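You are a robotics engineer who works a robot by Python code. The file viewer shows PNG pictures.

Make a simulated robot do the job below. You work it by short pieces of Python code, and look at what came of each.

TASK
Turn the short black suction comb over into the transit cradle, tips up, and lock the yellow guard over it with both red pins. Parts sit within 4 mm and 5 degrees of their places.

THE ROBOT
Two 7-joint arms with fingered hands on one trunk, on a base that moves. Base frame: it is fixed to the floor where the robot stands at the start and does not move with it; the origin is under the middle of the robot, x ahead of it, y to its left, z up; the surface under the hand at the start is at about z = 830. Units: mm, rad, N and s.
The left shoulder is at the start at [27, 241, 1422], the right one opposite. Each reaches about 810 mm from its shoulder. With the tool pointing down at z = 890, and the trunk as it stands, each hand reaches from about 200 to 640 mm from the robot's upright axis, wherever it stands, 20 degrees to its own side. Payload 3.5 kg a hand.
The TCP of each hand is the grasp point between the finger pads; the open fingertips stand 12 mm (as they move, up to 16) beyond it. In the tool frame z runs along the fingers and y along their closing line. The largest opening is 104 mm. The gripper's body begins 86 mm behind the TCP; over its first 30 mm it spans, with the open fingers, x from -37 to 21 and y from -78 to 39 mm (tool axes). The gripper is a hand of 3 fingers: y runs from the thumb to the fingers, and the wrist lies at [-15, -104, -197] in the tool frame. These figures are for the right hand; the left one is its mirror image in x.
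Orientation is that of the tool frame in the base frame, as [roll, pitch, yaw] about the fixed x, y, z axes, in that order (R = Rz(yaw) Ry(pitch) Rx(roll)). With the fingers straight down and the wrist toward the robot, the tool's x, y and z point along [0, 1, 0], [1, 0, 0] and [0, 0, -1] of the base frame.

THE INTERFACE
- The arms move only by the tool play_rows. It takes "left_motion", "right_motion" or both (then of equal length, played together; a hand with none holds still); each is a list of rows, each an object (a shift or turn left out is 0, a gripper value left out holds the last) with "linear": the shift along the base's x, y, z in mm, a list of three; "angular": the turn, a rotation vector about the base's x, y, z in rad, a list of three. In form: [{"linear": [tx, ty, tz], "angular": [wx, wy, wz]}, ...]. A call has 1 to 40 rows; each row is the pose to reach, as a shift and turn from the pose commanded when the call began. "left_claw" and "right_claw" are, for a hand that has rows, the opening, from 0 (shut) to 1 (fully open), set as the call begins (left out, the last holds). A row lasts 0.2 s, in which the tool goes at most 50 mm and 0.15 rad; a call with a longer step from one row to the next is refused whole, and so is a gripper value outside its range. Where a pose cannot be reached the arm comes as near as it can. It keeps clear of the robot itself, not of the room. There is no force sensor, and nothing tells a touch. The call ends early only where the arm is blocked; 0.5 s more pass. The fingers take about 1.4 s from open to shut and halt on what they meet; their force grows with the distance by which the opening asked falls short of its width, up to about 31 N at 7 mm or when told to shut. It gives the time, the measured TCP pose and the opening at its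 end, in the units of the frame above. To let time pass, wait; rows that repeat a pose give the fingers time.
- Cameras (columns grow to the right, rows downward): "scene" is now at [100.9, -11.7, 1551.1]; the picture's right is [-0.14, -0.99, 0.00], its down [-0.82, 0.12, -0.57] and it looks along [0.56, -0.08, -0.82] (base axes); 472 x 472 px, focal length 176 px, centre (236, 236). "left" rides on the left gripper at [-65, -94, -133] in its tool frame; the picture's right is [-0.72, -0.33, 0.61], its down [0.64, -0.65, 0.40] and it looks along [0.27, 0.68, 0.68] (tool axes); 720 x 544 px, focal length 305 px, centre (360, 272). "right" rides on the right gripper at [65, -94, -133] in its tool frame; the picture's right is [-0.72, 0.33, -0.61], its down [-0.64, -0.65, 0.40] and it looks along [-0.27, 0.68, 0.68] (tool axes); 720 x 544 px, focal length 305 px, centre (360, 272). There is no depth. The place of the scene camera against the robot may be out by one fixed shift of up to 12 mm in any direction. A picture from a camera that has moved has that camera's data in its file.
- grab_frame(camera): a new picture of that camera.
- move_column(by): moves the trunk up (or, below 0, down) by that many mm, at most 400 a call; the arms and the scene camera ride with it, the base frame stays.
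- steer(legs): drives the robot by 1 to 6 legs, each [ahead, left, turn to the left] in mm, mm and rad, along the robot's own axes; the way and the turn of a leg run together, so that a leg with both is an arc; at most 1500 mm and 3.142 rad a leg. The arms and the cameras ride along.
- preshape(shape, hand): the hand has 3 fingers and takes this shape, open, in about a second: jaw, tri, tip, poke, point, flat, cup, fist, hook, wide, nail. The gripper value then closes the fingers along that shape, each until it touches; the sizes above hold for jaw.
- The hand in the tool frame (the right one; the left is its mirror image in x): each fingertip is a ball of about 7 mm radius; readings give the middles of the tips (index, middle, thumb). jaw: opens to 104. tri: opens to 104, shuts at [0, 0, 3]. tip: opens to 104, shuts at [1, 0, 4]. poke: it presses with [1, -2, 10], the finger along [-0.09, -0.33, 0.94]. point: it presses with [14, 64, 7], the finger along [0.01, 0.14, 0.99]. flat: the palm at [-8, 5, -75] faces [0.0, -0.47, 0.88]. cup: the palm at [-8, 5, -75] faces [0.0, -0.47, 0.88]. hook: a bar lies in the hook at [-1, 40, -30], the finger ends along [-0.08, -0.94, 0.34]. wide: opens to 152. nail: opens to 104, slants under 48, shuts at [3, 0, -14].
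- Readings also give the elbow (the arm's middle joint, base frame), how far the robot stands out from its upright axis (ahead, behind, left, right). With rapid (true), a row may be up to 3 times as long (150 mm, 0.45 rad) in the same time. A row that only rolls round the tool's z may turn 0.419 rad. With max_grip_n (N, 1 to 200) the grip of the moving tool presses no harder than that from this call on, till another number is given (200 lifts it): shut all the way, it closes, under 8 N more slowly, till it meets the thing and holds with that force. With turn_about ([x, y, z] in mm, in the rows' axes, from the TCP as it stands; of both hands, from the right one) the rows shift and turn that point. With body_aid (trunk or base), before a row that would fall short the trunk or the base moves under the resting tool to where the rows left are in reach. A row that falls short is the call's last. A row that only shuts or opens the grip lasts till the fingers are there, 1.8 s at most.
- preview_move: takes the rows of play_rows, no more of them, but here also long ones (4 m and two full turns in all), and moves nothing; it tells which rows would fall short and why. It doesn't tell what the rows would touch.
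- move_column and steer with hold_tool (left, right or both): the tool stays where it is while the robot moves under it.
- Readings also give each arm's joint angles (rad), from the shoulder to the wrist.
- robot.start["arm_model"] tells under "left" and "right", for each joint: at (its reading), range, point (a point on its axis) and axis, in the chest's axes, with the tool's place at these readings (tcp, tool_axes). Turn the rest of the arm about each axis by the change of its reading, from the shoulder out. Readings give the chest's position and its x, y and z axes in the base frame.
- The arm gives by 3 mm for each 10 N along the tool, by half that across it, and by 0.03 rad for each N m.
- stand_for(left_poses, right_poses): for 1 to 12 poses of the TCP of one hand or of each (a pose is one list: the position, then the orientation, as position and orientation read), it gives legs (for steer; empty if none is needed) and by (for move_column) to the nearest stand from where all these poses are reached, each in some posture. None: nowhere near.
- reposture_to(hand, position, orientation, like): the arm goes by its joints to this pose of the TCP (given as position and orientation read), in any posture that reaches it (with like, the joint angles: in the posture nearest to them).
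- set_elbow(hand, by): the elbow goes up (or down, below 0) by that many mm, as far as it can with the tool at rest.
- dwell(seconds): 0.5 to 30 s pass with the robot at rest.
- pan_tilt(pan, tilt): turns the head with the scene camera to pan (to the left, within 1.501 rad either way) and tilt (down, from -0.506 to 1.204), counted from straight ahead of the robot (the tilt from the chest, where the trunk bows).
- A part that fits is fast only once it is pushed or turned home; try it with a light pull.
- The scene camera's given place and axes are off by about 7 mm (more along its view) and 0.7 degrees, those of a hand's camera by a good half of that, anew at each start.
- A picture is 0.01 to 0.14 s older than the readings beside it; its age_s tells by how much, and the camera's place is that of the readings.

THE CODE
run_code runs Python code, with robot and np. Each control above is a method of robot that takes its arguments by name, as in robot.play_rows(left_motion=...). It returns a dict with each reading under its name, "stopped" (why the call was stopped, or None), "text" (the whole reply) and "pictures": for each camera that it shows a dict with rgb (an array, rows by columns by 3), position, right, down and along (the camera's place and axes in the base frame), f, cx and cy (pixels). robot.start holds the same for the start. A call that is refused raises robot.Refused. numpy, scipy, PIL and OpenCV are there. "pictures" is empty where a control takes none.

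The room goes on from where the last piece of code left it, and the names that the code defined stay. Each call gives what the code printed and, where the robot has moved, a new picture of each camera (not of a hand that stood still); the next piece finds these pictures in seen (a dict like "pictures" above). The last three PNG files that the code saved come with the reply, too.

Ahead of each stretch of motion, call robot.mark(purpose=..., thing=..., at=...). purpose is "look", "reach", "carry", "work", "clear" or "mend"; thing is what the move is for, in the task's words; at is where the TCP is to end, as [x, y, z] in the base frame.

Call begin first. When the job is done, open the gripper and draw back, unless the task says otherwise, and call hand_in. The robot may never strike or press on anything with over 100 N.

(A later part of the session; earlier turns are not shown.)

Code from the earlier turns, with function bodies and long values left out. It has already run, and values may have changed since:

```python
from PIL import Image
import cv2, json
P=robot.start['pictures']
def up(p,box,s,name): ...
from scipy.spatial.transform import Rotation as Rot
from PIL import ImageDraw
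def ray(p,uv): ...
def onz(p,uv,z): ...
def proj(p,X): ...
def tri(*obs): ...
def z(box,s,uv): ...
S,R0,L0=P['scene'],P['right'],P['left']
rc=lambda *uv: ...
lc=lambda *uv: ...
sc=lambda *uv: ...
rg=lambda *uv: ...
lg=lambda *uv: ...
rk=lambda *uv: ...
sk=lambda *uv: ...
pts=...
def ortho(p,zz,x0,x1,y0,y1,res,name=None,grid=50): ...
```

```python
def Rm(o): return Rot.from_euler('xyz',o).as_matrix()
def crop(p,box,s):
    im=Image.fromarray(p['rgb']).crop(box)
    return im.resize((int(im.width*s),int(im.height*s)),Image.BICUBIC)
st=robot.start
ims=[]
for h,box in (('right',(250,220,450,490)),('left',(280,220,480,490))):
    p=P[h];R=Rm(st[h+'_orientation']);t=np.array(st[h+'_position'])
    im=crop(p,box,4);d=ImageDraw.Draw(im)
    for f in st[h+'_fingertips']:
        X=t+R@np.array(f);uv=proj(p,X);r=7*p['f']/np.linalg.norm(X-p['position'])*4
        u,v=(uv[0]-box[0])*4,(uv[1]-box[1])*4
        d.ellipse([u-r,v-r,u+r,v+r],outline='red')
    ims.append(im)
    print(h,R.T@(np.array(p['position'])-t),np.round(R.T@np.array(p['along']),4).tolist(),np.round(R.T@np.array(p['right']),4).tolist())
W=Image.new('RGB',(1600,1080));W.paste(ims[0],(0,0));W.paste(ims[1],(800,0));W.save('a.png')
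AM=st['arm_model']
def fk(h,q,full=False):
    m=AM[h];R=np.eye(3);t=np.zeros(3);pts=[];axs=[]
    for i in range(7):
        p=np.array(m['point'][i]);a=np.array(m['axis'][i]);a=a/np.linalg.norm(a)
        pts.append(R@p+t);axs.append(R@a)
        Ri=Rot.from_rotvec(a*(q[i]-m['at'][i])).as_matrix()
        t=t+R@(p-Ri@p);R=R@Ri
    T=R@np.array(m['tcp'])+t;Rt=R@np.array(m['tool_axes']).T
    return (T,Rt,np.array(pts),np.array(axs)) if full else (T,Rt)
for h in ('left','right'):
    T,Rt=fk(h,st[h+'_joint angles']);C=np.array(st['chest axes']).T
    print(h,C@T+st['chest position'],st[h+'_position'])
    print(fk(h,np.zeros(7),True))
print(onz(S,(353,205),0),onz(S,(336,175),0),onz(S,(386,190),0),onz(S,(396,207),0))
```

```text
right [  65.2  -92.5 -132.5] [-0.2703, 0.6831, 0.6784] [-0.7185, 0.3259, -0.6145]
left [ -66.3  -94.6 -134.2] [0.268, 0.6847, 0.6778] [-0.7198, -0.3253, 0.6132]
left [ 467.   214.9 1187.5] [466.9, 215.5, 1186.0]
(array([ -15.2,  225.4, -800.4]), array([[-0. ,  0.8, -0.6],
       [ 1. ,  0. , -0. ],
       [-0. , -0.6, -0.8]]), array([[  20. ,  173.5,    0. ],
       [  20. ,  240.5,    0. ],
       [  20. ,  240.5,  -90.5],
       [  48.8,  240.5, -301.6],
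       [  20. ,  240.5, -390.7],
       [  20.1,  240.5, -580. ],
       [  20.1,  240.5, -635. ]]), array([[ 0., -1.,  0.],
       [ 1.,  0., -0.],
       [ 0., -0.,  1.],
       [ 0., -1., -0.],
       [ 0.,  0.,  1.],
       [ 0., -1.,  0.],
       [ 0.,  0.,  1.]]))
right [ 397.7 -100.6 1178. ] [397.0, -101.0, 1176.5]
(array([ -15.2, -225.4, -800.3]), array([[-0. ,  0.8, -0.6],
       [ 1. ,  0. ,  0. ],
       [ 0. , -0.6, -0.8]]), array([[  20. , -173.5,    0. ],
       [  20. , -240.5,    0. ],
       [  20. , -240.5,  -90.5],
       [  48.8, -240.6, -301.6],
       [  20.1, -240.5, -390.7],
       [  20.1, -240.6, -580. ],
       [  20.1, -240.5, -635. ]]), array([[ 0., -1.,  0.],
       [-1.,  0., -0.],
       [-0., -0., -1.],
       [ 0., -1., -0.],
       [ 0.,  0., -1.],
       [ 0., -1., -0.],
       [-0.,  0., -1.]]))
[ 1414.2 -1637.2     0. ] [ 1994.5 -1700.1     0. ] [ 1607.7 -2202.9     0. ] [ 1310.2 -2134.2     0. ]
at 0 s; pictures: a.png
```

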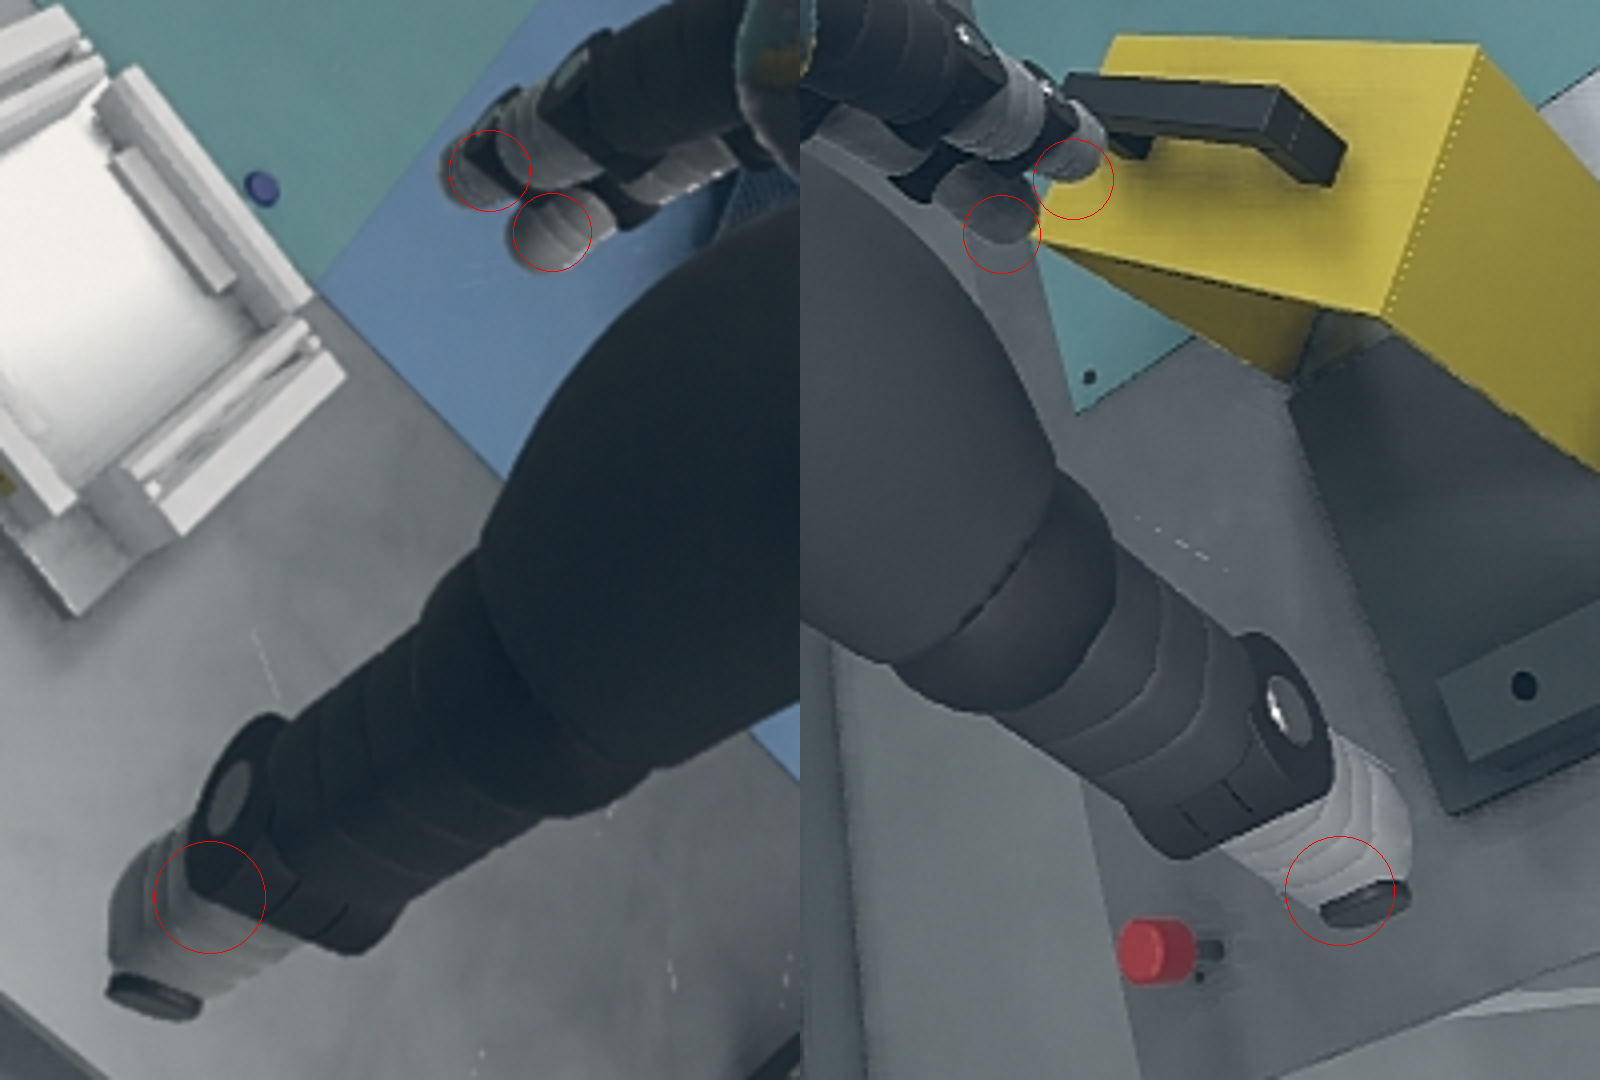

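```python
def gridcrop(p,box,s,step=10,gain=1.0,gamma=1.0):
    a=p['rgb'].astype(np.float32)/255
    a=np.clip(a*gain,0,1)**gamma
    im=Image.fromarray((a*255).astype(np.uint8)).crop(box)
    im=im.resize((int(im.width*s),int(im.height*s)),Image.LANCZOS);d=ImageDraw.Draw(im)
    for u in range(int(np.ceil(box[0]/step)*step),box[2],step):
        d.line([((u-box[0])*s,0),((u-box[0])*s,6)],fill='red');d.text(((u-box[0])*s+2,6),str(u),fill='red')
    for v in range(int(np.ceil(box[1]/step)*step),box[3],step):
        d.line([(0,(v-box[1])*s),(6,(v-box[1])*s)],fill='red');d.text((8,(v-box[1])*s-5),str(v),fill='red')
    return im
gridcrop(R0,(425,455,575,544),10,gain=1.6,gamma=0.7).save('a.png')
gridcrop(S,(333,198,403,260),17,gain=1.3,gamma=0.7).save('b.png')
gridcrop(L0,(400,0,720,130),4.5,gain=1.3,gamma=0.8).save('c.png')
```

```text
at 0 s; pictures: a.png, b.png, c.png
```

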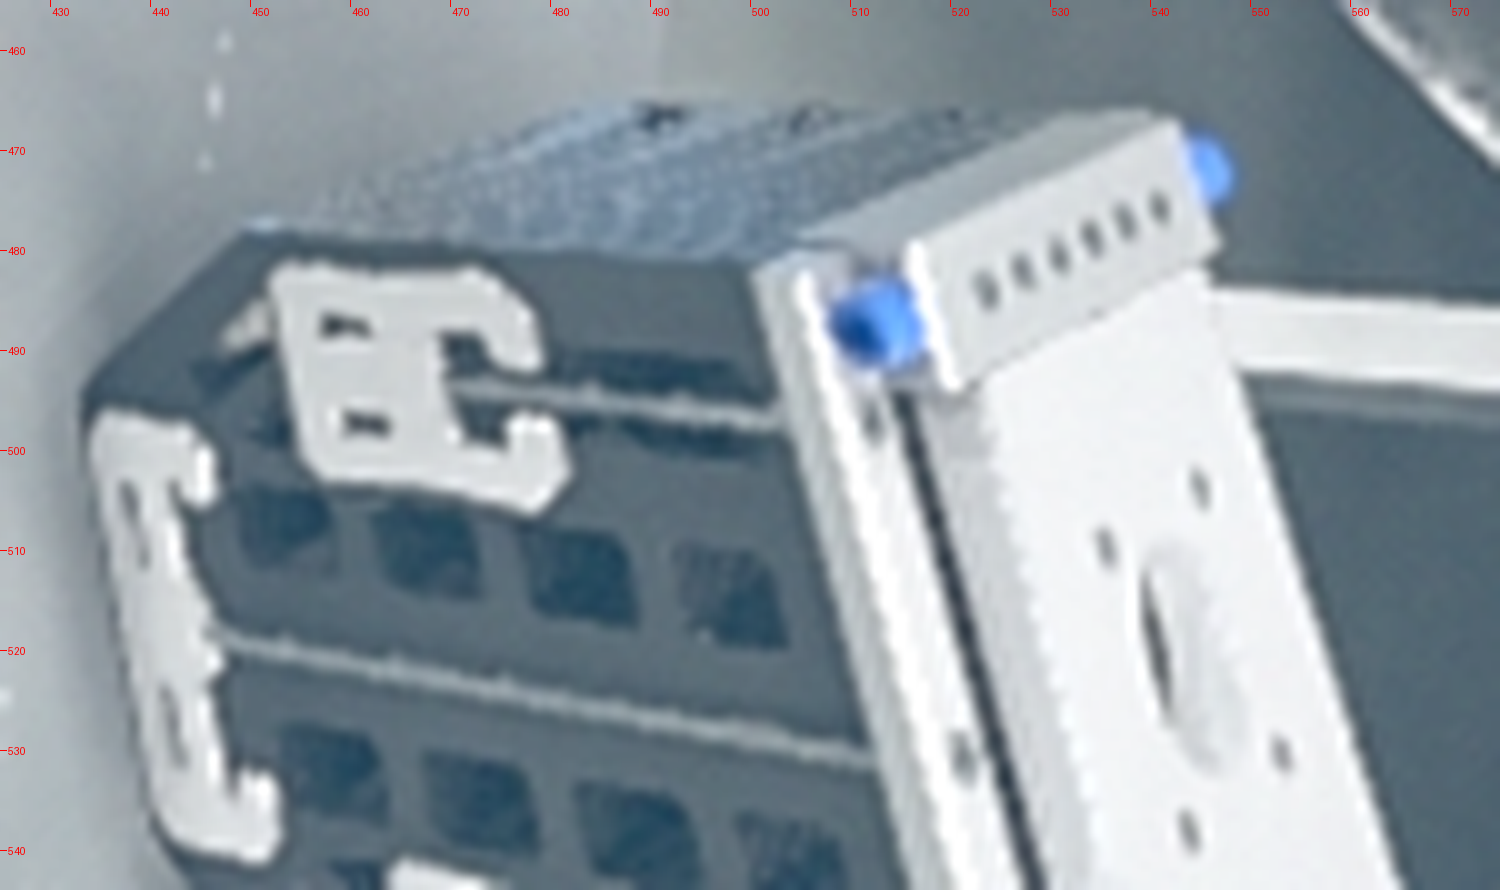

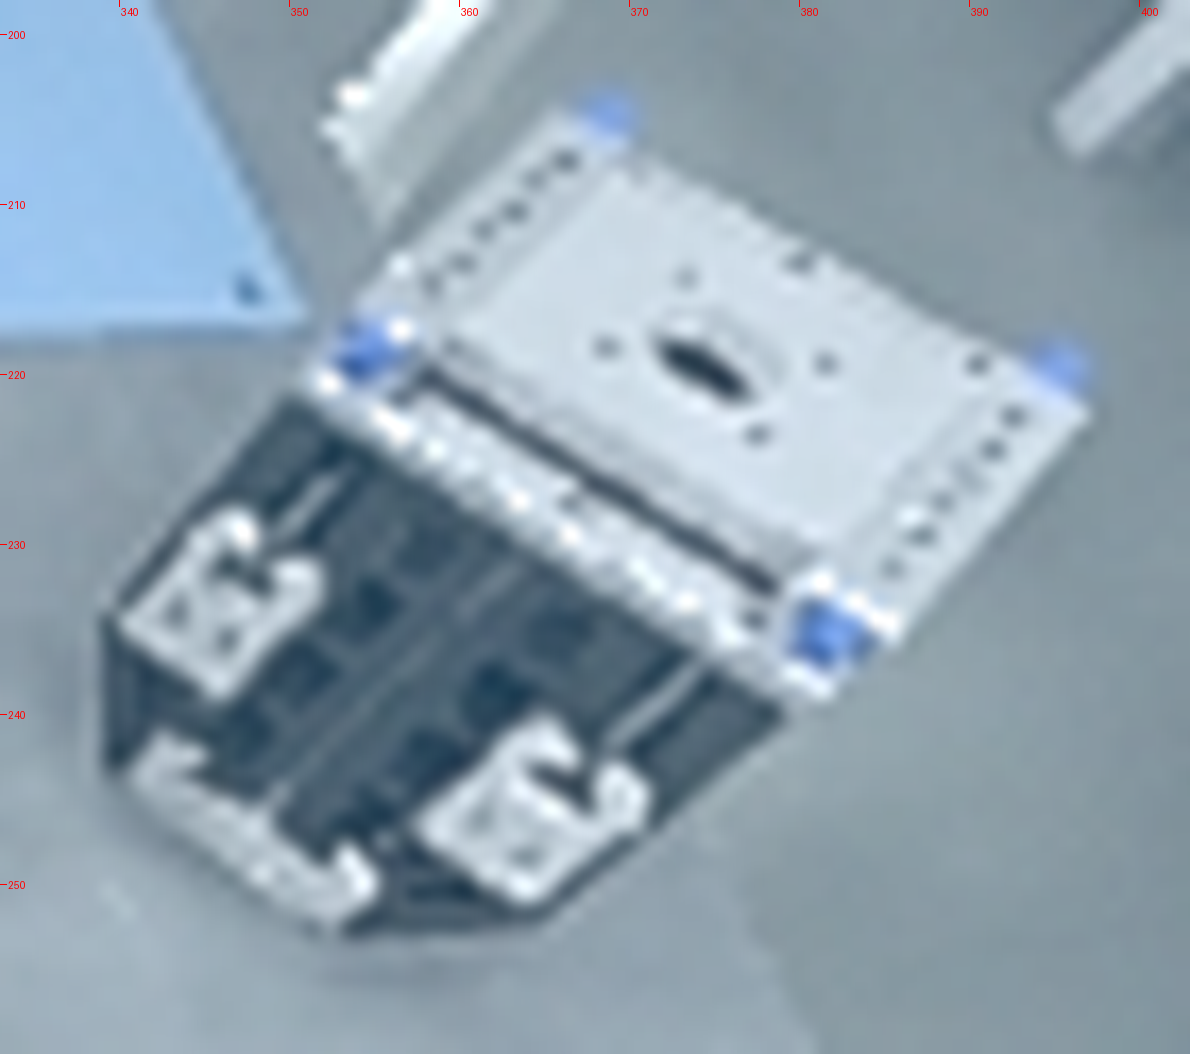

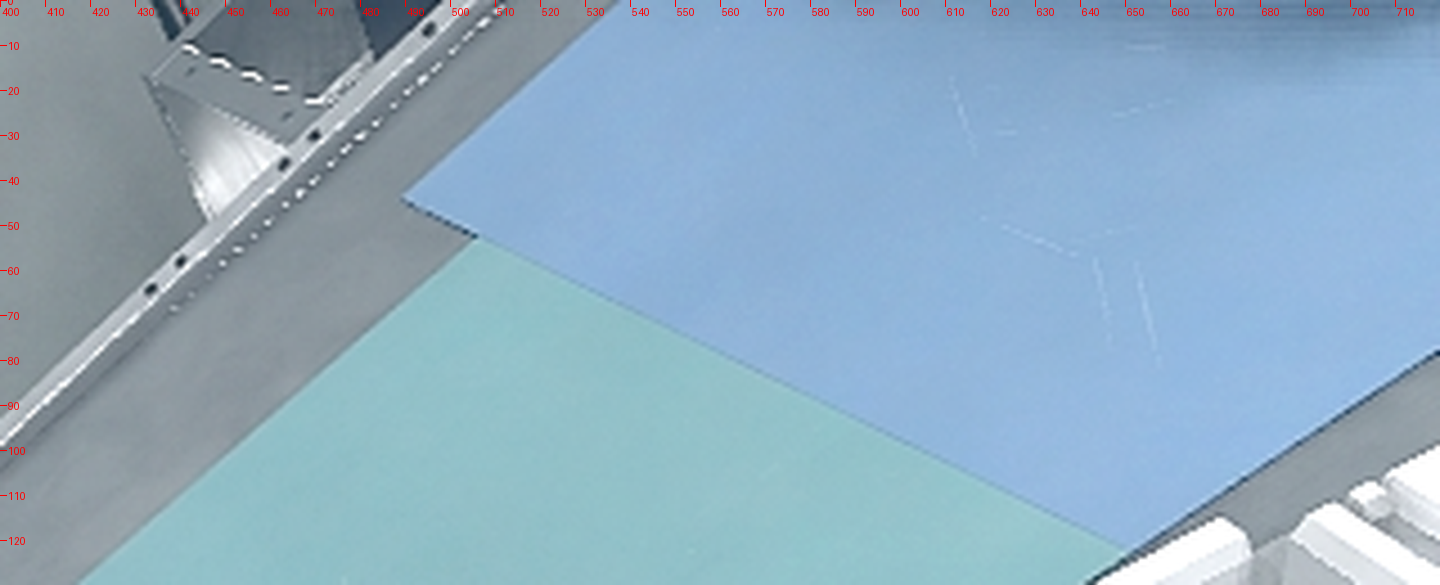

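```python
from scipy.optimize import least_squares
from scipy.sparse import lil_matrix
IM={}   # name -> picture dict with 'cam'
def addim(name,p,cam,stand=0):
    q=dict(p);q['cam']=cam;q['stand']=stand;q['name']=name
    for k in ('position','right','down','along'): q[k]=np.array(q[k],float)
    IM[name]=q;return q
addim('S0',S,'scene');addim('R0',R0,'right');addim('L0',L0,'left')
CAL={c:np.zeros(6) for c in ('scene','right','left')}
DEL={}
def camR(p):
    M=np.stack([p['right'],p['down'],p['along']],1);U,_,V=np.linalg.svd(M);return U@V
def cor(p,cal=None,dl=None):
    if isinstance(p,str): p=IM[p]
    c=CAL[p['cam']] if cal is None else cal
    dl=DEL.get(p.get('name'),np.zeros(6)) if dl is None else dl
    R=camR(p);q=dict(p)
    q['position']=p['position']+R@c[:3]+dl[:3]
    R2=Rot.from_rotvec(dl[3:]).as_matrix()@R@Rot.from_rotvec(c[3:]).as_matrix()
    q['right'],q['down'],q['along']=R2.T
    return q
OBS={}
def ob(name,**kw): OBS.setdefault(name,{}).update(kw)
ob('c_plateFL',R0=rc(215,438),L0=lc(450,1085))
ob('c_LwOFT',R0=rc(350,328),L0=lc(370,903))
ob('c_LwOBT',R0=rc(623,205),L0=lc(148,606))
ob('c_FwOLT',R0=rc(333,488),L0=lc(615,947))
ob('c_BwOLT',R0=rc(720,281),L0=lc(248,503))
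ob('c_BwORT',R0=rc(942,567),L0=lc(835,192))
ob('disc',R0=rc(877,435),L0=lc(466,335))
ob('c_padL',R0=rc(692,400),L0=lc(424,555))
ob('c_padR',R0=rc(822,563),L0=lc(769,379))
ob('c_stopLF',R0=rc(398,380),L0=lc(457,851))
ob('c_stopLB',R0=rc(652,255),L0=lc(232,567))
ob('c_stopRB',R0=rc(940,627),L0=lc(1012,160))
ob('g_TNL',R0=rg(386,264),L0=lg(422,396),S0=sc(330,416))
ob('g_TNR',R0=rg(842,455),L0=lg(520,125),S0=sc(408,352))
ob('g_TFR',R0=rg(862,100),L0=lg(157,115),S0=sc(318,276))
ob('g_TFL',L0=lg(72,318),S0=sc(235,320))
ob('g_BNL',R0=rg(379,791),L0=lg(651,559),S0=sc(390,523))
ob('g_BNR',R0=rg(724,872),L0=lg(716,349),S0=sc(458,475))
ob('g_hole',R0=rg(568,792),L0=lg(664,433))
ob('tray1',R0=rg(324,1133),L0=lg(1017,661),S0=sc(464,597))
ob('tray2',R0=rg(864,872),L0=lg(706,244),S0=sc(481,443))
ob('tray3',L0=lg(494,893),S0=sc(261,598))
ob('bhole1',R0=rg(204,866),L0=lg(776,664),S0=sc(393,562))
ob('bhole2',L0=lg(564,766),S0=sc(309,561))
ob('thole',R0=rg(117,1053),L0=lg(913,768))
ob('h_fl',R0=rg(610,264),L0=lg(371,267));ob('h_fr',R0=rg(683,297),L0=lg(388,226))
ob('h_tl',R0=rg(631,113),L0=lg(299,206));ob('h_tr',R0=rg(706,150),L0=lg(319,166))
ob('matdot1',R0=rg(402,177),L0=lg(129,457),S0=sc(234,394))
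ob('matdot2',R0=(241.3,36.3),L0=lg(21,53),S0=sc(308,200))
ob('matc1',R0=rg(338,149),L0=lg(118,494),S0=sc(219,405))
r2=lambda *uv:z((425,455),10,uv); s2=lambda *uv:z((333,198),17,uv); l2=lambda *uv:z((400,0),4.5,uv); r3=lambda *uv:z((380,120),6,uv)
ob('bmat_c',R0=r3(141,466),L0=l2(400,200),S0=sc(715,156))
ob('bmat_j',R0=r3(84,527),L0=l2(478,239))
ob('bmat_f',R0=rc(945,555),L0=lc(715,235))
ob('rail1',R0=r3(74,221),L0=l2(151,289));ob('rail2',R0=r3(102,254),L0=l2(181,262));ob('rail3',R0=r3(186,357),L0=l2(284,163));ob('rail4',R0=r3(210,386),L0=l2(315,135))
ob('bmat_dot',R0=rk(476,108),S0=s2(247,290));ob('bmat_c2',R0=rk(492,168),S0=s2(312,322))
ob('k_s1',R0=r2(1105,548),S0=s2(607,347));ob('k_s2',R0=r2(1200,488),S0=s2(686,276));ob('k_s3',R0=r2(1282,755),S0=s2(825,363));ob('k_s4',R0=r2(1189,831),S0=s2(757,433))
ob('k_m1',R0=r2(987,290),S0=s2(432,285));ob('k_m6',R0=r2(1161,209),S0=s2(567,160))
ob('k_b1',R0=r2(878,322),S0=s2(365,350));ob('k_b2',R0=r2(1203,171),S0=s2(607,115))
ob('k_e1',R0=r2(872,424),S0=s2(402,396));ob('k_e2',R0=r2(963,757),S0=s2(571,502))
ob('k_p1',R0=r2(343,325),S0=s2(178,612));ob('k_p2',R0=r2(365,424),S0=s2(229,639))
ob('k_sh',R0=r2(243,230),S0=s2(100,615));ob('k_root',R0=r2(750,265),S0=s2(288,393))
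PT={}
def BA(sig=0.5,verbose=True,extra=None):
    names=[n for n,o in OBS.items() if len(o)>=2]
    ims=sorted({i for n in names for i in OBS[n]})
    cams=['scene','right','left']
    X0=[tri(*[(cor(i),uv) for i,uv in OBS[n].items()])[0] for n in names]
    x0=np.concatenate([CAL[c] for c in cams]+[DEL.get(i,np.zeros(6)) for i in ims]+X0)
    o1=18;o2=18+6*len(ims)
    idx={i:([],[]) for i in ims}
    for k,n in enumerate(names):
        for i,uv in OBS[n].items(): idx[i][0].append(k);idx[i][1].append(uv)
    idx={i:(np.array(a),np.array(b,float)) for i,(a,b) in idx.items()}
    pc=np.array([7,7,7,.008,.008,.008]+[3.5,3.5,3.5,.005,.005,.005]*2)
    pd=np.array([.6,.6,.6,.0012,.0012,.0012])
    def f(x):
        X=x[o2:].reshape(-1,3);r=[]
        for j,i in enumerate(ims):
            c=cams.index(IM[i]['cam']);p=cor(i,x[6*c:6*c+6],x[o1+6*j:o1+6*j+6])
            e=((proj(p,X[idx[i][0]])-idx[i][1])/sig)
            n=np.linalg.norm(e,axis=1,keepdims=True)+1e-9
            e=e*np.sqrt(4*np.log1p(n**2/4))/n
            r.append(e.ravel())
        r.append(x[:18]/pc);r.append((x[o1:o2].reshape(-1,6)/np.array([IM[i].get('pd',pd) for i in ims])).ravel())
        return np.concatenate(r)
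    m=len(f(x0));Sp=lil_matrix((m,len(x0)),dtype=int);row=0
    for j,i in enumerate(ims):
        c=cams.index(IM[i]['cam'])
        for k in idx[i][0]:
            Sp[row:row+2,6*c:6*c+6]=1;Sp[row:row+2,o1+6*j:o1+6*j+6]=1;Sp[row:row+2,o2+3*k:o2+3*k+3]=1;row+=2
    for k in range(o2): Sp[row+k,k]=1
    from scipy.optimize._numdiff import approx_derivative,group_columns
    import scipy.sparse as sp, scipy.sparse.linalg as spl
    Sp=Sp.tocsr();g=group_columns(Sp);x=x0.copy();lam=1e-4;r=f(x)
    for it in range(40):
        J=approx_derivative(f,x,method='2-point',abs_step=1e-5,sparsity=(Sp,g));H=(J.T@J).tocsc()
        for tr in range(8):
            dx=-spl.spsolve(H+lam*sp.diags(H.diagonal())+1e-9*sp.eye(len(x)),J.T@r);r2_=f(x+dx)
            if r2_@r2_<r@r: break
            lam*=10
        else: break
        gain=r@r-r2_@r2_;x=x+dx;r=r2_;lam=max(lam/10,1e-9)
        if gain<1e-2: break
    for c in range(3): CAL[cams[c]]=x[6*c:6*c+6]
    for j,i in enumerate(ims): DEL[i]=x[o1+6*j:o1+6*j+6]
    err={}
    for k,n in enumerate(names):
        PT[n]=x[o2+3*k:o2+3*k+3];err[n]=max(np.linalg.norm(proj(cor(i),PT[n])-uv) for i,uv in OBS[n].items())
    if verbose:
        E=np.zeros((len(x),18));E[:18]=np.eye(18);sd=np.sqrt(np.diag(spl.splu((H+1e-9*sp.eye(len(x))).tocsc()).solve(E)[:18]))
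        for k,c in enumerate(cams): print(c,CAL[c][:3],np.round(CAL[c][3:]*1000,1),'sd',sd[6*k:6*k+3],sd[6*k+3:6*k+6]*1000)
        print('n',len(names),'median err',np.median(list(err.values())),'cost',r@r,'m-n',m-len(x))
    return err
err=BA()
for n in PT: print(n,PT[n],round(err[n],1))
```

```text
scene [0.6 2.5 1.7] [-0.8 -4.2  0.8] sd [4.1 3.6 5.7] [4.3 4.4 3.6]
right [ 2.8 -1.9  3.7] [-0.1 -0.   1.3] sd [2.6 2.8 2.5] [3.9 3.6 3.4]
left [-0.4  3.8 -3. ] [ 1.7  2.9 -0.5] sd [2.9 2.5 2.7] [3.6 4.  3.4]
n 55 median err 0.19404816236973957 cost 42.26504101756284 m-n 79
c_plateFL [534.1  32.  850.5] 0.1
c_LwOFT [561.5  22.8 897.2] 0.3
c_LwOBT [664.1  -6.  896.6] 0.0
c_FwOLT [528.   -3.4 880.9] 0.0
c_BwOLT [678.7 -46.5 883.3] 0.3
c_BwORT [ 642.7 -170.6  883. ] 0.2
disc [ 705.5 -132.4  842.8] 0.1
c_padL [646.4 -66.2 861. ] 0.0
c_padR [ 624.1 -136.7  864.8] 0.1
c_stopLF [558.8   3.6 897.1] 0.3
c_stopLB [655.4 -24.  898.1] 0.5
c_stopRB [ 611.5 -176.2  898.3] 0.4
g_TNL [ 563.1  209.1 1024.7] 1.1
g_TNR [ 616.7  138.6 1024.5] 1.7
g_TFR [ 746.4  236.4 1019.6] 0.3
g_TFL [ 668.3  295.2 1041. ] 0.3
g_BNL [558.2 205.3 847.2] 0.3
g_BNR [613.1 135.3 844.6] 0.3
g_hole [586.1 170.8 867.3] 0.2
tray1 [467.4 132.7 843.6] 0.6
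tray2 [652.4 110.  844.4] 0.5
tray3 [490.6 324.6 847.8] 0.2
bhole1 [494.2 189.9 879.2] 0.2
bhole2 [501.3 266.  888.3] 0.1
thole [458.  179.4 836.2] 0.1
h_fl [ 612.7  200.3 1023.3] 0.2
h_fr [ 621.6  188.4 1023.1] 0.4
h_tl [ 615.1  201.4 1061.4] 0.8
h_tr [ 622.7  189.5 1061.9] 0.1
matdot1 [762.1 395.2 846.8] 0.9
matdot2 [1131.9  352.5  840.6] 0.3
matc1 [753.7 412.3 842.5] 0.2
bmat_c [1156.4 -244.3  838. ] 0.6
bmat_j [1066.2 -228.2  844.6] 0.3
bmat_f [ 682.6 -182.8  839.3] 0.2
rail1 [1252.9 -140.3  858. ] 0.1
rail2 [1255.9 -163.5  854.9] 0.3
rail3 [1241.6 -233.4  857.8] 0.1
rail4 [1238.8 -253.7  857.7] 0.0
bmat_dot [ 636.4 -685.   835.7] 0.0
bmat_c2 [ 620.4 -698.8  834.5] 0.2
k_s1 [ 481.1 -601.3 1004.1] 0.1
k_s2 [ 501.5 -635.6 1001.7] 0.2
k_s3 [ 471.2 -650.9 1003.3] 0.4
k_s4 [ 452.1 -621.4 1003.5] 0.0
k_m1 [ 504.3 -569.9 1004.6] 0.0
k_m6 [ 538.7 -625.4 1004. ] 0.1
k_b1 [ 491.1 -548.7  999.3] 0.1
k_b2 [ 553.8 -647.5 1000.4] 0.1
k_e1 [ 479.1 -554.   994.9] 0.2
k_e2 [ 445.3 -577.4  994.1] 0.0
k_p1 [ 485.2 -551.8  898.5] 0.1
k_p2 [ 473.1 -559.1  899.2] 0.4
k_sh [ 496.1 -543.6  881.7] 0.3
k_root [ 494.5 -540.3  983.1] 0.3
at 0 s; pictures: none, as the robot has not moved
```

```python
kc=np.mean([PT['k_s%d'%i] for i in (1,2,3,4)],0)
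u=PT['k_b2']-PT['k_b1'];u[2]=0;u/=np.linalg.norm(u);w=np.array([-u[1],u[0],0]);print(kc,np.degrees(np.arctan2(u[1],u[0])))
K=lambda X:np.array([(X-kc)@u,(X-kc)@w,X[2]])
for n in PT:
    if n[:2]=='k_': print(n,K(PT[n]))
c=cor('R0');s=cor('S0')
print('far shoulder',K(onz(c,r2(603,103),881.7)))
print('far root',K(onz(c,r2(1060,112),983)))
print('manifold top corners',[K(onz(c,r2(*a),1004)) for a in ((915,243),(1178,120),(1224,242),(953,393))])
print('scene top',[K(onz(s,s2(*a),1004)) for a in ((1095,410),(895,635),(820,580),(400,328),(555,108),(800,263),(978,363))])
print('scene root',[K(onz(s,s2(*a),983)) for a in ((288,393),(790,712))])
print('scene sh',[K(onz(s,s2(*a),881.7)) for a in ((100,615),(545,925))])
print('scene tip',[K(onz(s,s2(*a),836)) for a in ((103,775),(335,938))], K(onz(c,r2(80,400),836)),K(onz(c,r2(150,830),836)))
def onpl(p,uv,X,n):
    o,d=ray(p,uv);return o+d*((X-o)@n)/(d@n)
for uv in ((603,103),(1060,112),(800,240),(1150,110)):
    print([K(onpl(c,r2(*uv),kc+w*ww,w)) for ww in (60,62,64)])
```

```text
[ 476.5 -627.3 1003.1] -57.57226413901588
k_s1 [ -19.5   17.8 1004.1]
k_s2 [  20.4   16.7 1001.7]
k_s3 [  17.1  -17.1 1003.3]
k_s4 [ -18.   -17.4 1003.5]
k_m1 [ -33.5   54.2 1004.6]
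k_m6 [  31.8   53.6 1004. ]
k_b1 [-58.5  54.5 999.3]
k_b2 [  58.5   54.5 1000.4]
k_e1 [-60.4  41.5 994.9]
k_e2 [-58.9   0.4 994.1]
k_p1 [-59.   47.9 898.5]
k_p2 [-59.3  33.7 899.2]
k_sh [-60.1  61.5 881.7]
k_root [-63.8  61.9 983.1]
far shoulder [ 61.5  61.7 881.7]
far root [ 48.5  64.6 983. ]
manifold top corners [array([ -49.8,   63.4, 1004. ]), array([  47.8,   64. , 1004. ]), array([  50.4,   45.5, 1004. ]), array([ -50.9,   44.2, 1004. ])]
scene top [array([  47.6,  -65. , 1004. ]), array([ -52.1,  -63.6, 1004. ]), array([ -49.6,  -46. , 1004. ]), array([ -51.2,   52.4, 1004. ]), array([  46.4,   64.1, 1004. ]), array([  41.1,    0.3, 1004. ]), array([  41.5,  -41.2, 1004. ])]
scene root [array([-65.4,  61. , 983. ]), array([-65.5, -60.7, 983. ])]
scene sh [array([-58.4,  62.2, 881.7]), array([-59.3, -63.4, 881.7])]
scene tip [array([-61.6,  35.1, 836. ]), array([-60.8, -33.8, 836. ])] [-60.8  32.6 836. ] [-62.5 -30.4 836. ]
[array([ 71. ,  60. , 875.5]), array([ 59.5,  62. , 883. ]), array([ 48. ,  64. , 890.6])]
[array([ 74.9,  60. , 969.5]), array([ 63.3,  62. , 975.4]), array([ 51.8,  64. , 981.3])]
[array([-36. ,  60. , 976.3]), array([-45.6,  62. , 982.1]), array([-55.2,  64. , 987.9])]
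[array([ 79. ,  60. , 984.4]), array([ 67.4,  62. , 990.1]), array([ 55.8,  64. , 995.7])]
at 0 s; pictures: none, as the robot has not moved
```

```python
gridcrop(S,(110,250,390,380),5,gain=1.3,gamma=0.8).save('a.png')
gridcrop(R0,(170,212,345,382),7.5,gain=1.0,gamma=1.8).save('b.png')
gridcrop(L0,(535,100,720,290),7,gain=1.15,gamma=1.3).save('c.png')
c=cor('R0')
for zz in (200,300,400,500,700):
    print(zz,[onz(c,uv,zz)[:2] for uv in ((0,467),(35,476),(60,492),(76,515),(82,540))],[onz(s,uv,zz)[:2] for uv in ((190,342),(210,332),(236,328),(262,329),(280,333),(142,342),(160,335),(177,338))])
```

```text
200 [array([230.6,  75.5]), array([240.2,   9.4]), array([233.5, -54.9]), array([ 210.7, -115.6]), array([ 179.1, -160.9])] [array([223.6, 281.7]), array([263.6, 148.1]), array([263.1, -29.4]), array([ 232.4, -204.1]), array([ 192.1, -318.8]), array([267.5, 595.1]), array([292.3, 481.7]), array([258.7, 367.7])]
300 [array([237.7,  65.3]), array([246.4,   5.2]), array([240.3, -53.3]), array([ 219.6, -108.5]), array([ 190.9, -149.8])] [array([214.4, 259.9]), array([251.4, 136.2]), array([251. , -28.2]), array([ 222.6, -189.9]), array([ 185.3, -296.1]), array([255. , 550.1]), array([278.1, 445.1]), array([246.9, 339.5])]
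400 [array([244.8,  55.1]), array([252.6,   1. ]), array([247.2, -51.8]), array([ 228.4, -101.5]), array([ 202.6, -138.7])] [array([205.3, 238.1]), array([239.3, 124.3]), array([238.8, -26.9]), array([ 212.8, -175.6]), array([ 178.4, -273.3]), array([242.6, 505. ]), array([263.8, 408.5]), array([235.1, 311.3])]
500 [array([251.9,  44.9]), array([258.9,  -3.3]), array([254. , -50.2]), array([237.3, -94.5]), array([ 214.3, -127.6])] [array([196.1, 216.3]), array([227.1, 112.4]), array([226.7, -25.6]), array([ 202.9, -161.4]), array([ 171.6, -250.6]), array([230.2, 460. ]), array([249.5, 371.8]), array([223.4, 283.2])]
700 [array([266. ,  24.5]), array([271.3, -11.8]), array([267.6, -47.1]), array([255.1, -80.4]), array([ 237.8, -105.3])] [array([177.7, 172.7]), array([202.8,  88.7]), array([202.5, -23. ]), array([ 183.2, -132.9]), array([ 157.9, -205.1]), array([205.3, 369.9]), array([220.9, 298.6]), array([199.8, 226.8])]
at 0 s; pictures: a.png, b.png, c.png
```

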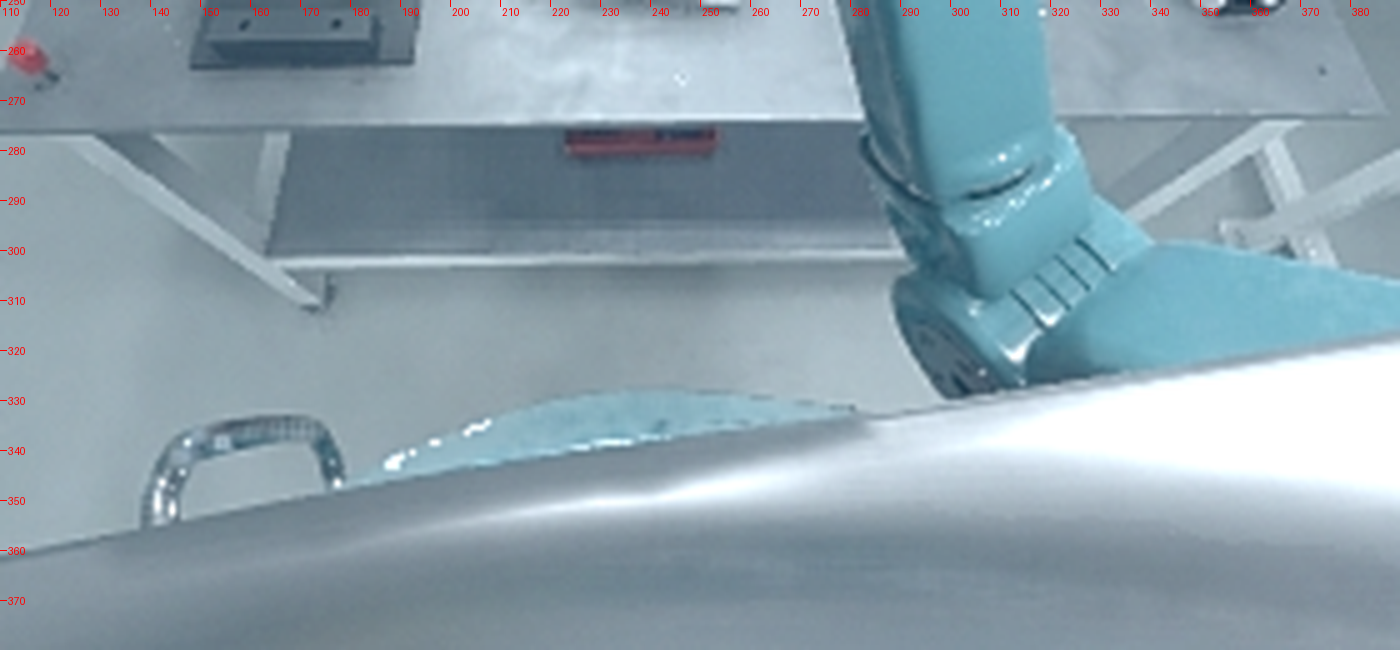

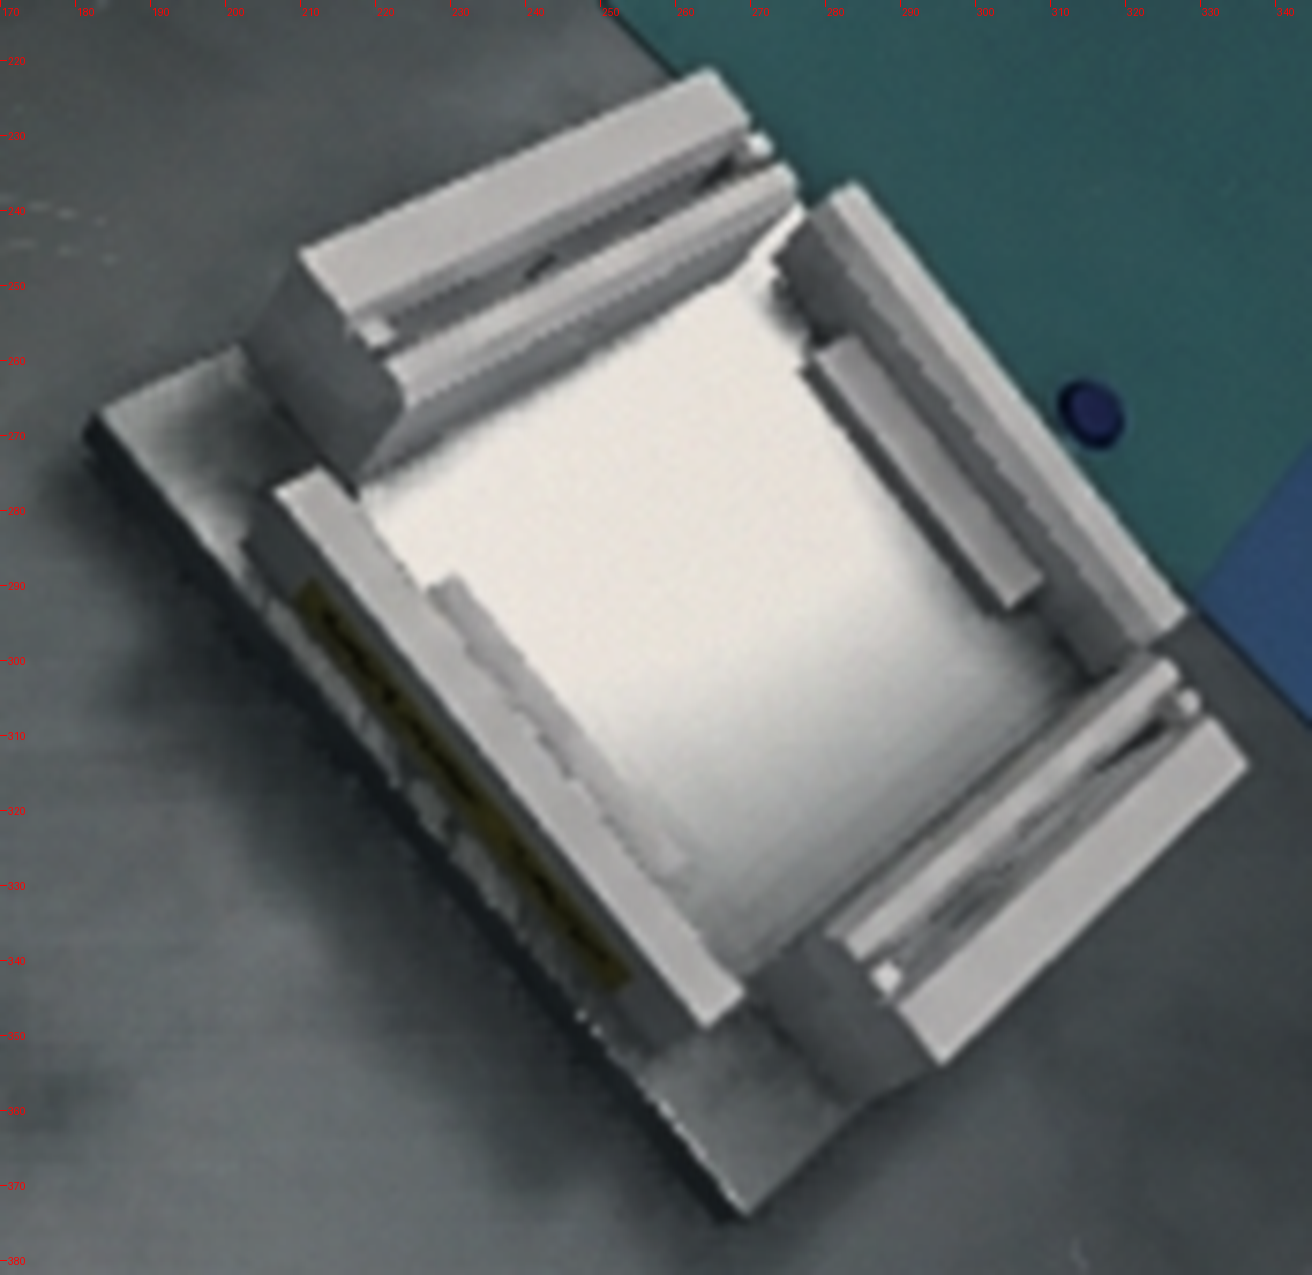

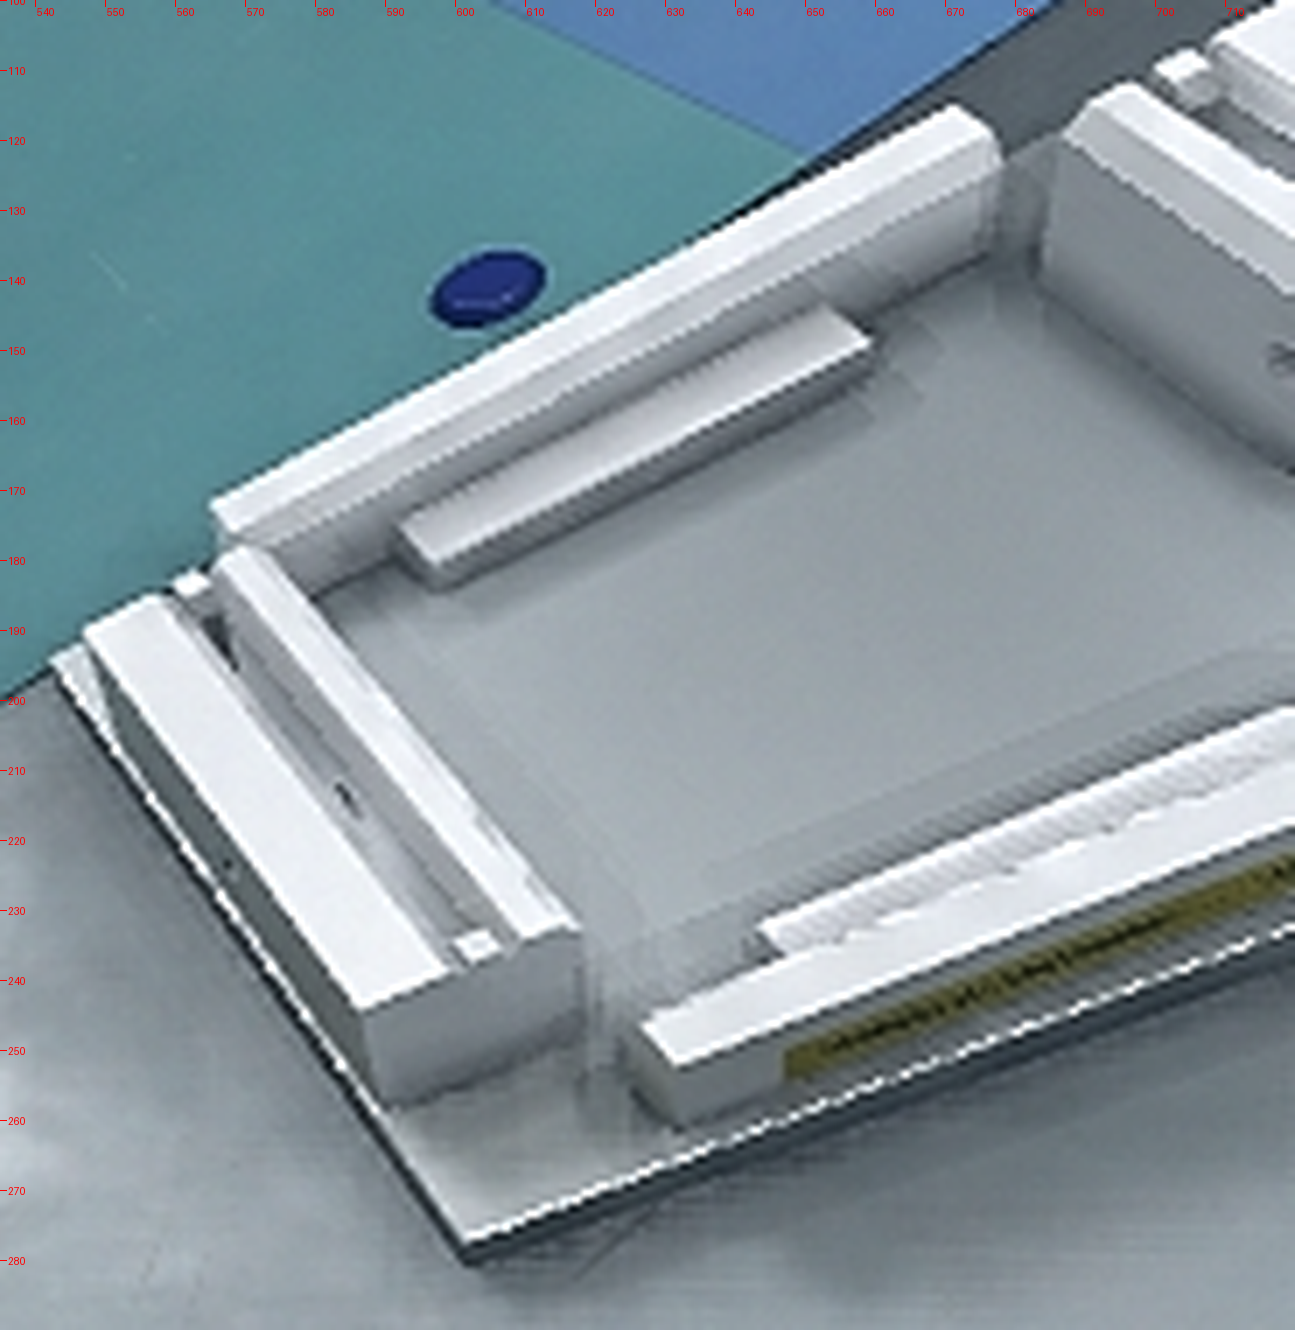

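```python
r4=lambda *uv:z((170,212),7.5,uv); l4=lambda *uv:z((535,100),7,uv)
CP=dict(cx=585.2,cy=-86.3,yaw=-15.9,z0=850,pa=82,pb=100,sa=53,bi=66,bo=98,zs=897,ch=4,bs=79,stop=50,fb=65,ai=66,ao=78,zf=882,pl=37,p0=53,p1=65,zp=861,bi2=76,bo2=83)
def cr(q,a,b,zz):
    t=np.radians(q['yaw']);return np.array([q['cx']+a*np.cos(t)-b*np.sin(t),q['cy']+a*np.sin(t)+b*np.cos(t),zz])
COBS=[('R0',r4(99,413),'-pa,pb,z0'),('R0',r4(748,1211),'-pa,-pb,z0'),('L0',l4(466,1242),'-pa,pb,z0'),('L0',l4(49,657),'pa,pb,z0'),
('R0',r4(299,251),'-sa,bo,zs'),('R0',r4(709,67),'sa,bo,zs'),('R0',r4(943,1066),'-sa,-bo,zs'),('R0',r4(1250,765),'sa,-bo,zs'),
('L0',l4(365,1009),'-sa,bo,zs'),('L0',l4(81,630),'sa,bo,zs'),('L0',l4(388,1106),'-sa,bo,z0'),('R0',r4(240,347),'-sa,bo,z0'),
('R0',r4(405,403),'-sa,bi,zs-ch'),('R0',r4(360,483),'-sa,bi,z0'),('R0',r4(828,935),'-sa,-bi,zs-ch'),('R0',r4(752,975),'-sa,-bi,z0'),('R0',r4(797,188),'sa,bi,zs-ch'),
('L0',l4(1063,137),'sa,-bi,zs-ch'),('L0',l4(1045,265),'sa,-bi,z0'),('L0',l4(581,932),'-sa,bi,zs-ch'),('L0',l4(580,1030),'-sa,bi,z0'),('L0',l4(1095,96),'sa,-bi-ch,zs'),
('R0',r4(274,488),'-ao,fb,zf'),('R0',r4(706,1029),'-ao,-fb,zf'),('R0',r4(856,181),'ao,fb,zf'),('R0',r4(1187,610),'ao,-fb,zf'),
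('L0',l4(676,1067),'-ao,fb,zf'),('L0',l4(209,504),'ao,fb,zf'),('L0',l4(956,103),'ao,-fb,zf'),('L0',l4(679,1130),'-ao,fb,z0'),('R0',r4(243,543),'-ao,fb,z0'),
('R0',r4(818,208),'ai,fb,zf-ch'),('R0',r4(775,258),'ai,fb,z0'),('R0',r4(1133,642),'ai,-fb,zf-ch'),('R0',r4(1090,675),'ai,-fb,z0'),
('L0',l4(1000,160),'ai,-fb,zf-ch'),('L0',l4(995,252),'ai,-fb,z0'),('R0',r4(320,465),'-ai-ch,fb,zf'),('R0',r4(745,992),'-ai-ch,-fb,zf'),('L0',l4(637,1025),'-ai-ch,fb,zf'),
('R0',r4(812,356),'p0,pl,zp'),('R0',r4(852,335),'p1,pl,zp'),('R0',r4(1008,608),'p0,-pl,zp'),('R0',r4(1044,579),'p1,-pl,zp'),('R0',r4(802,370),'p0,pl,z0'),
('L0',l4(435,566),'p0,pl,zp'),('L0',l4(398,525),'p1,pl,zp'),('L0',l4(872,343),'p0,-pl,zp'),('L0',l4(826,305),'p1,-pl,zp'),('L0',l4(440,592),'p0,pl,z0'),
('R0',r4(457,574),'-p0,pl,zp'),('L0',l4(757,927),'-p0,pl,zp'),('R0',r4(687,865),'-p0,-pl,zp'),
('R0',r4(373,329),'-stop,bs,zs'),('R0',r4(758,143),'stop,bs,zs'),('R0',r4(886,974),'-stop,-bs,zs'),('R0',r4(1186,700),'stop,-bs,zs'),('L0',l4(477,944),'-stop,bs,zs'),('L0',l4(192,581),'stop,bs,zs'),('L0',l4(1182,65),'stop,-bs,zs'),
('R0',r4(345,315),'-sa,bo2,zs'),('R0',r4(750,120),'sa,bo2,zs'),('R0',r4(1209,716),'sa,-bo2,zs'),('L0',l4(447,970),'-sa,bo2,zs'),('L0',l4(155,594),'sa,bo2,zs'),
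('L0',l4(524,938),'-sa,bi2,zs'),('L0',l4(1131,82),'sa,-bi2,zs'),('R0',r4(383,358),'-sa,bi2,zs'),('R0',r4(1180,672),'sa,-bi2,zs')]
def fitmodel(Q,obs,fn,free=None,show=True):
    keys=free or list(Q);cs={i:cor(i) for i in {o[0] for o in obs}};code=[compile(o[2],'e','eval') for o in obs]
    def f(x):
        q=dict(Q);q.update(zip(keys,x))
        return np.concatenate([proj(cs[i],fn(q,*eval(c,{},q)))-np.array(uv) for (i,uv,e),c in zip(obs,code)]+[(x-x0)*0.002])
    x0=np.array([Q[k] for k in keys],float)
    r=least_squares(f,x0,loss='soft_l1',f_scale=0.5)
    Q.update(zip(keys,r.x));e=np.linalg.norm(r.fun[:2*len(obs)].reshape(-1,2),axis=1)
    if show:
        print({k:round(float(v),1) for k,v in Q.items()});print('rms',np.sqrt((e**2).mean()).round(2),[(obs[i][0],obs[i][2],round(e[i],1)) for i in np.argsort(-e)[:6]])
fitmodel(CP,COBS,cr)
```

```text
{'cx': 586.0, 'cy': -87.3, 'yaw': -16.0, 'z0': 854.7, 'pa': 83.6, 'pb': 100.8, 'sa': 53.2, 'bi': 65.6, 'bo': 99.5, 'zs': 896.1, 'ch': 4.0, 'bs': 79.5, 'stop': 50.8, 'fb': 64.8, 'ai': 65.1, 'ao': 78.9, 'zf': 881.5, 'pl': 37.5, 'p0': 51.4, 'p1': 64.7, 'zp': 862.7, 'bi2': 73.9, 'bo2': 85.4}
rms 0.65 [('R0', '-sa,bi,z0', np.float64(1.7)), ('R0', 'ai,-fb,zf-ch', np.float64(1.7)), ('L0', 'sa,-bi,z0', np.float64(1.7)), ('R0', 'ai,fb,zf-ch', np.float64(1.4)), ('R0', 'sa,bi,zs-ch', np.float64(1.3)), ('L0', 'sa,-bi,zs-ch', np.float64(1.3))]
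at 0 s; pictures: none, as the robot has not moved
```

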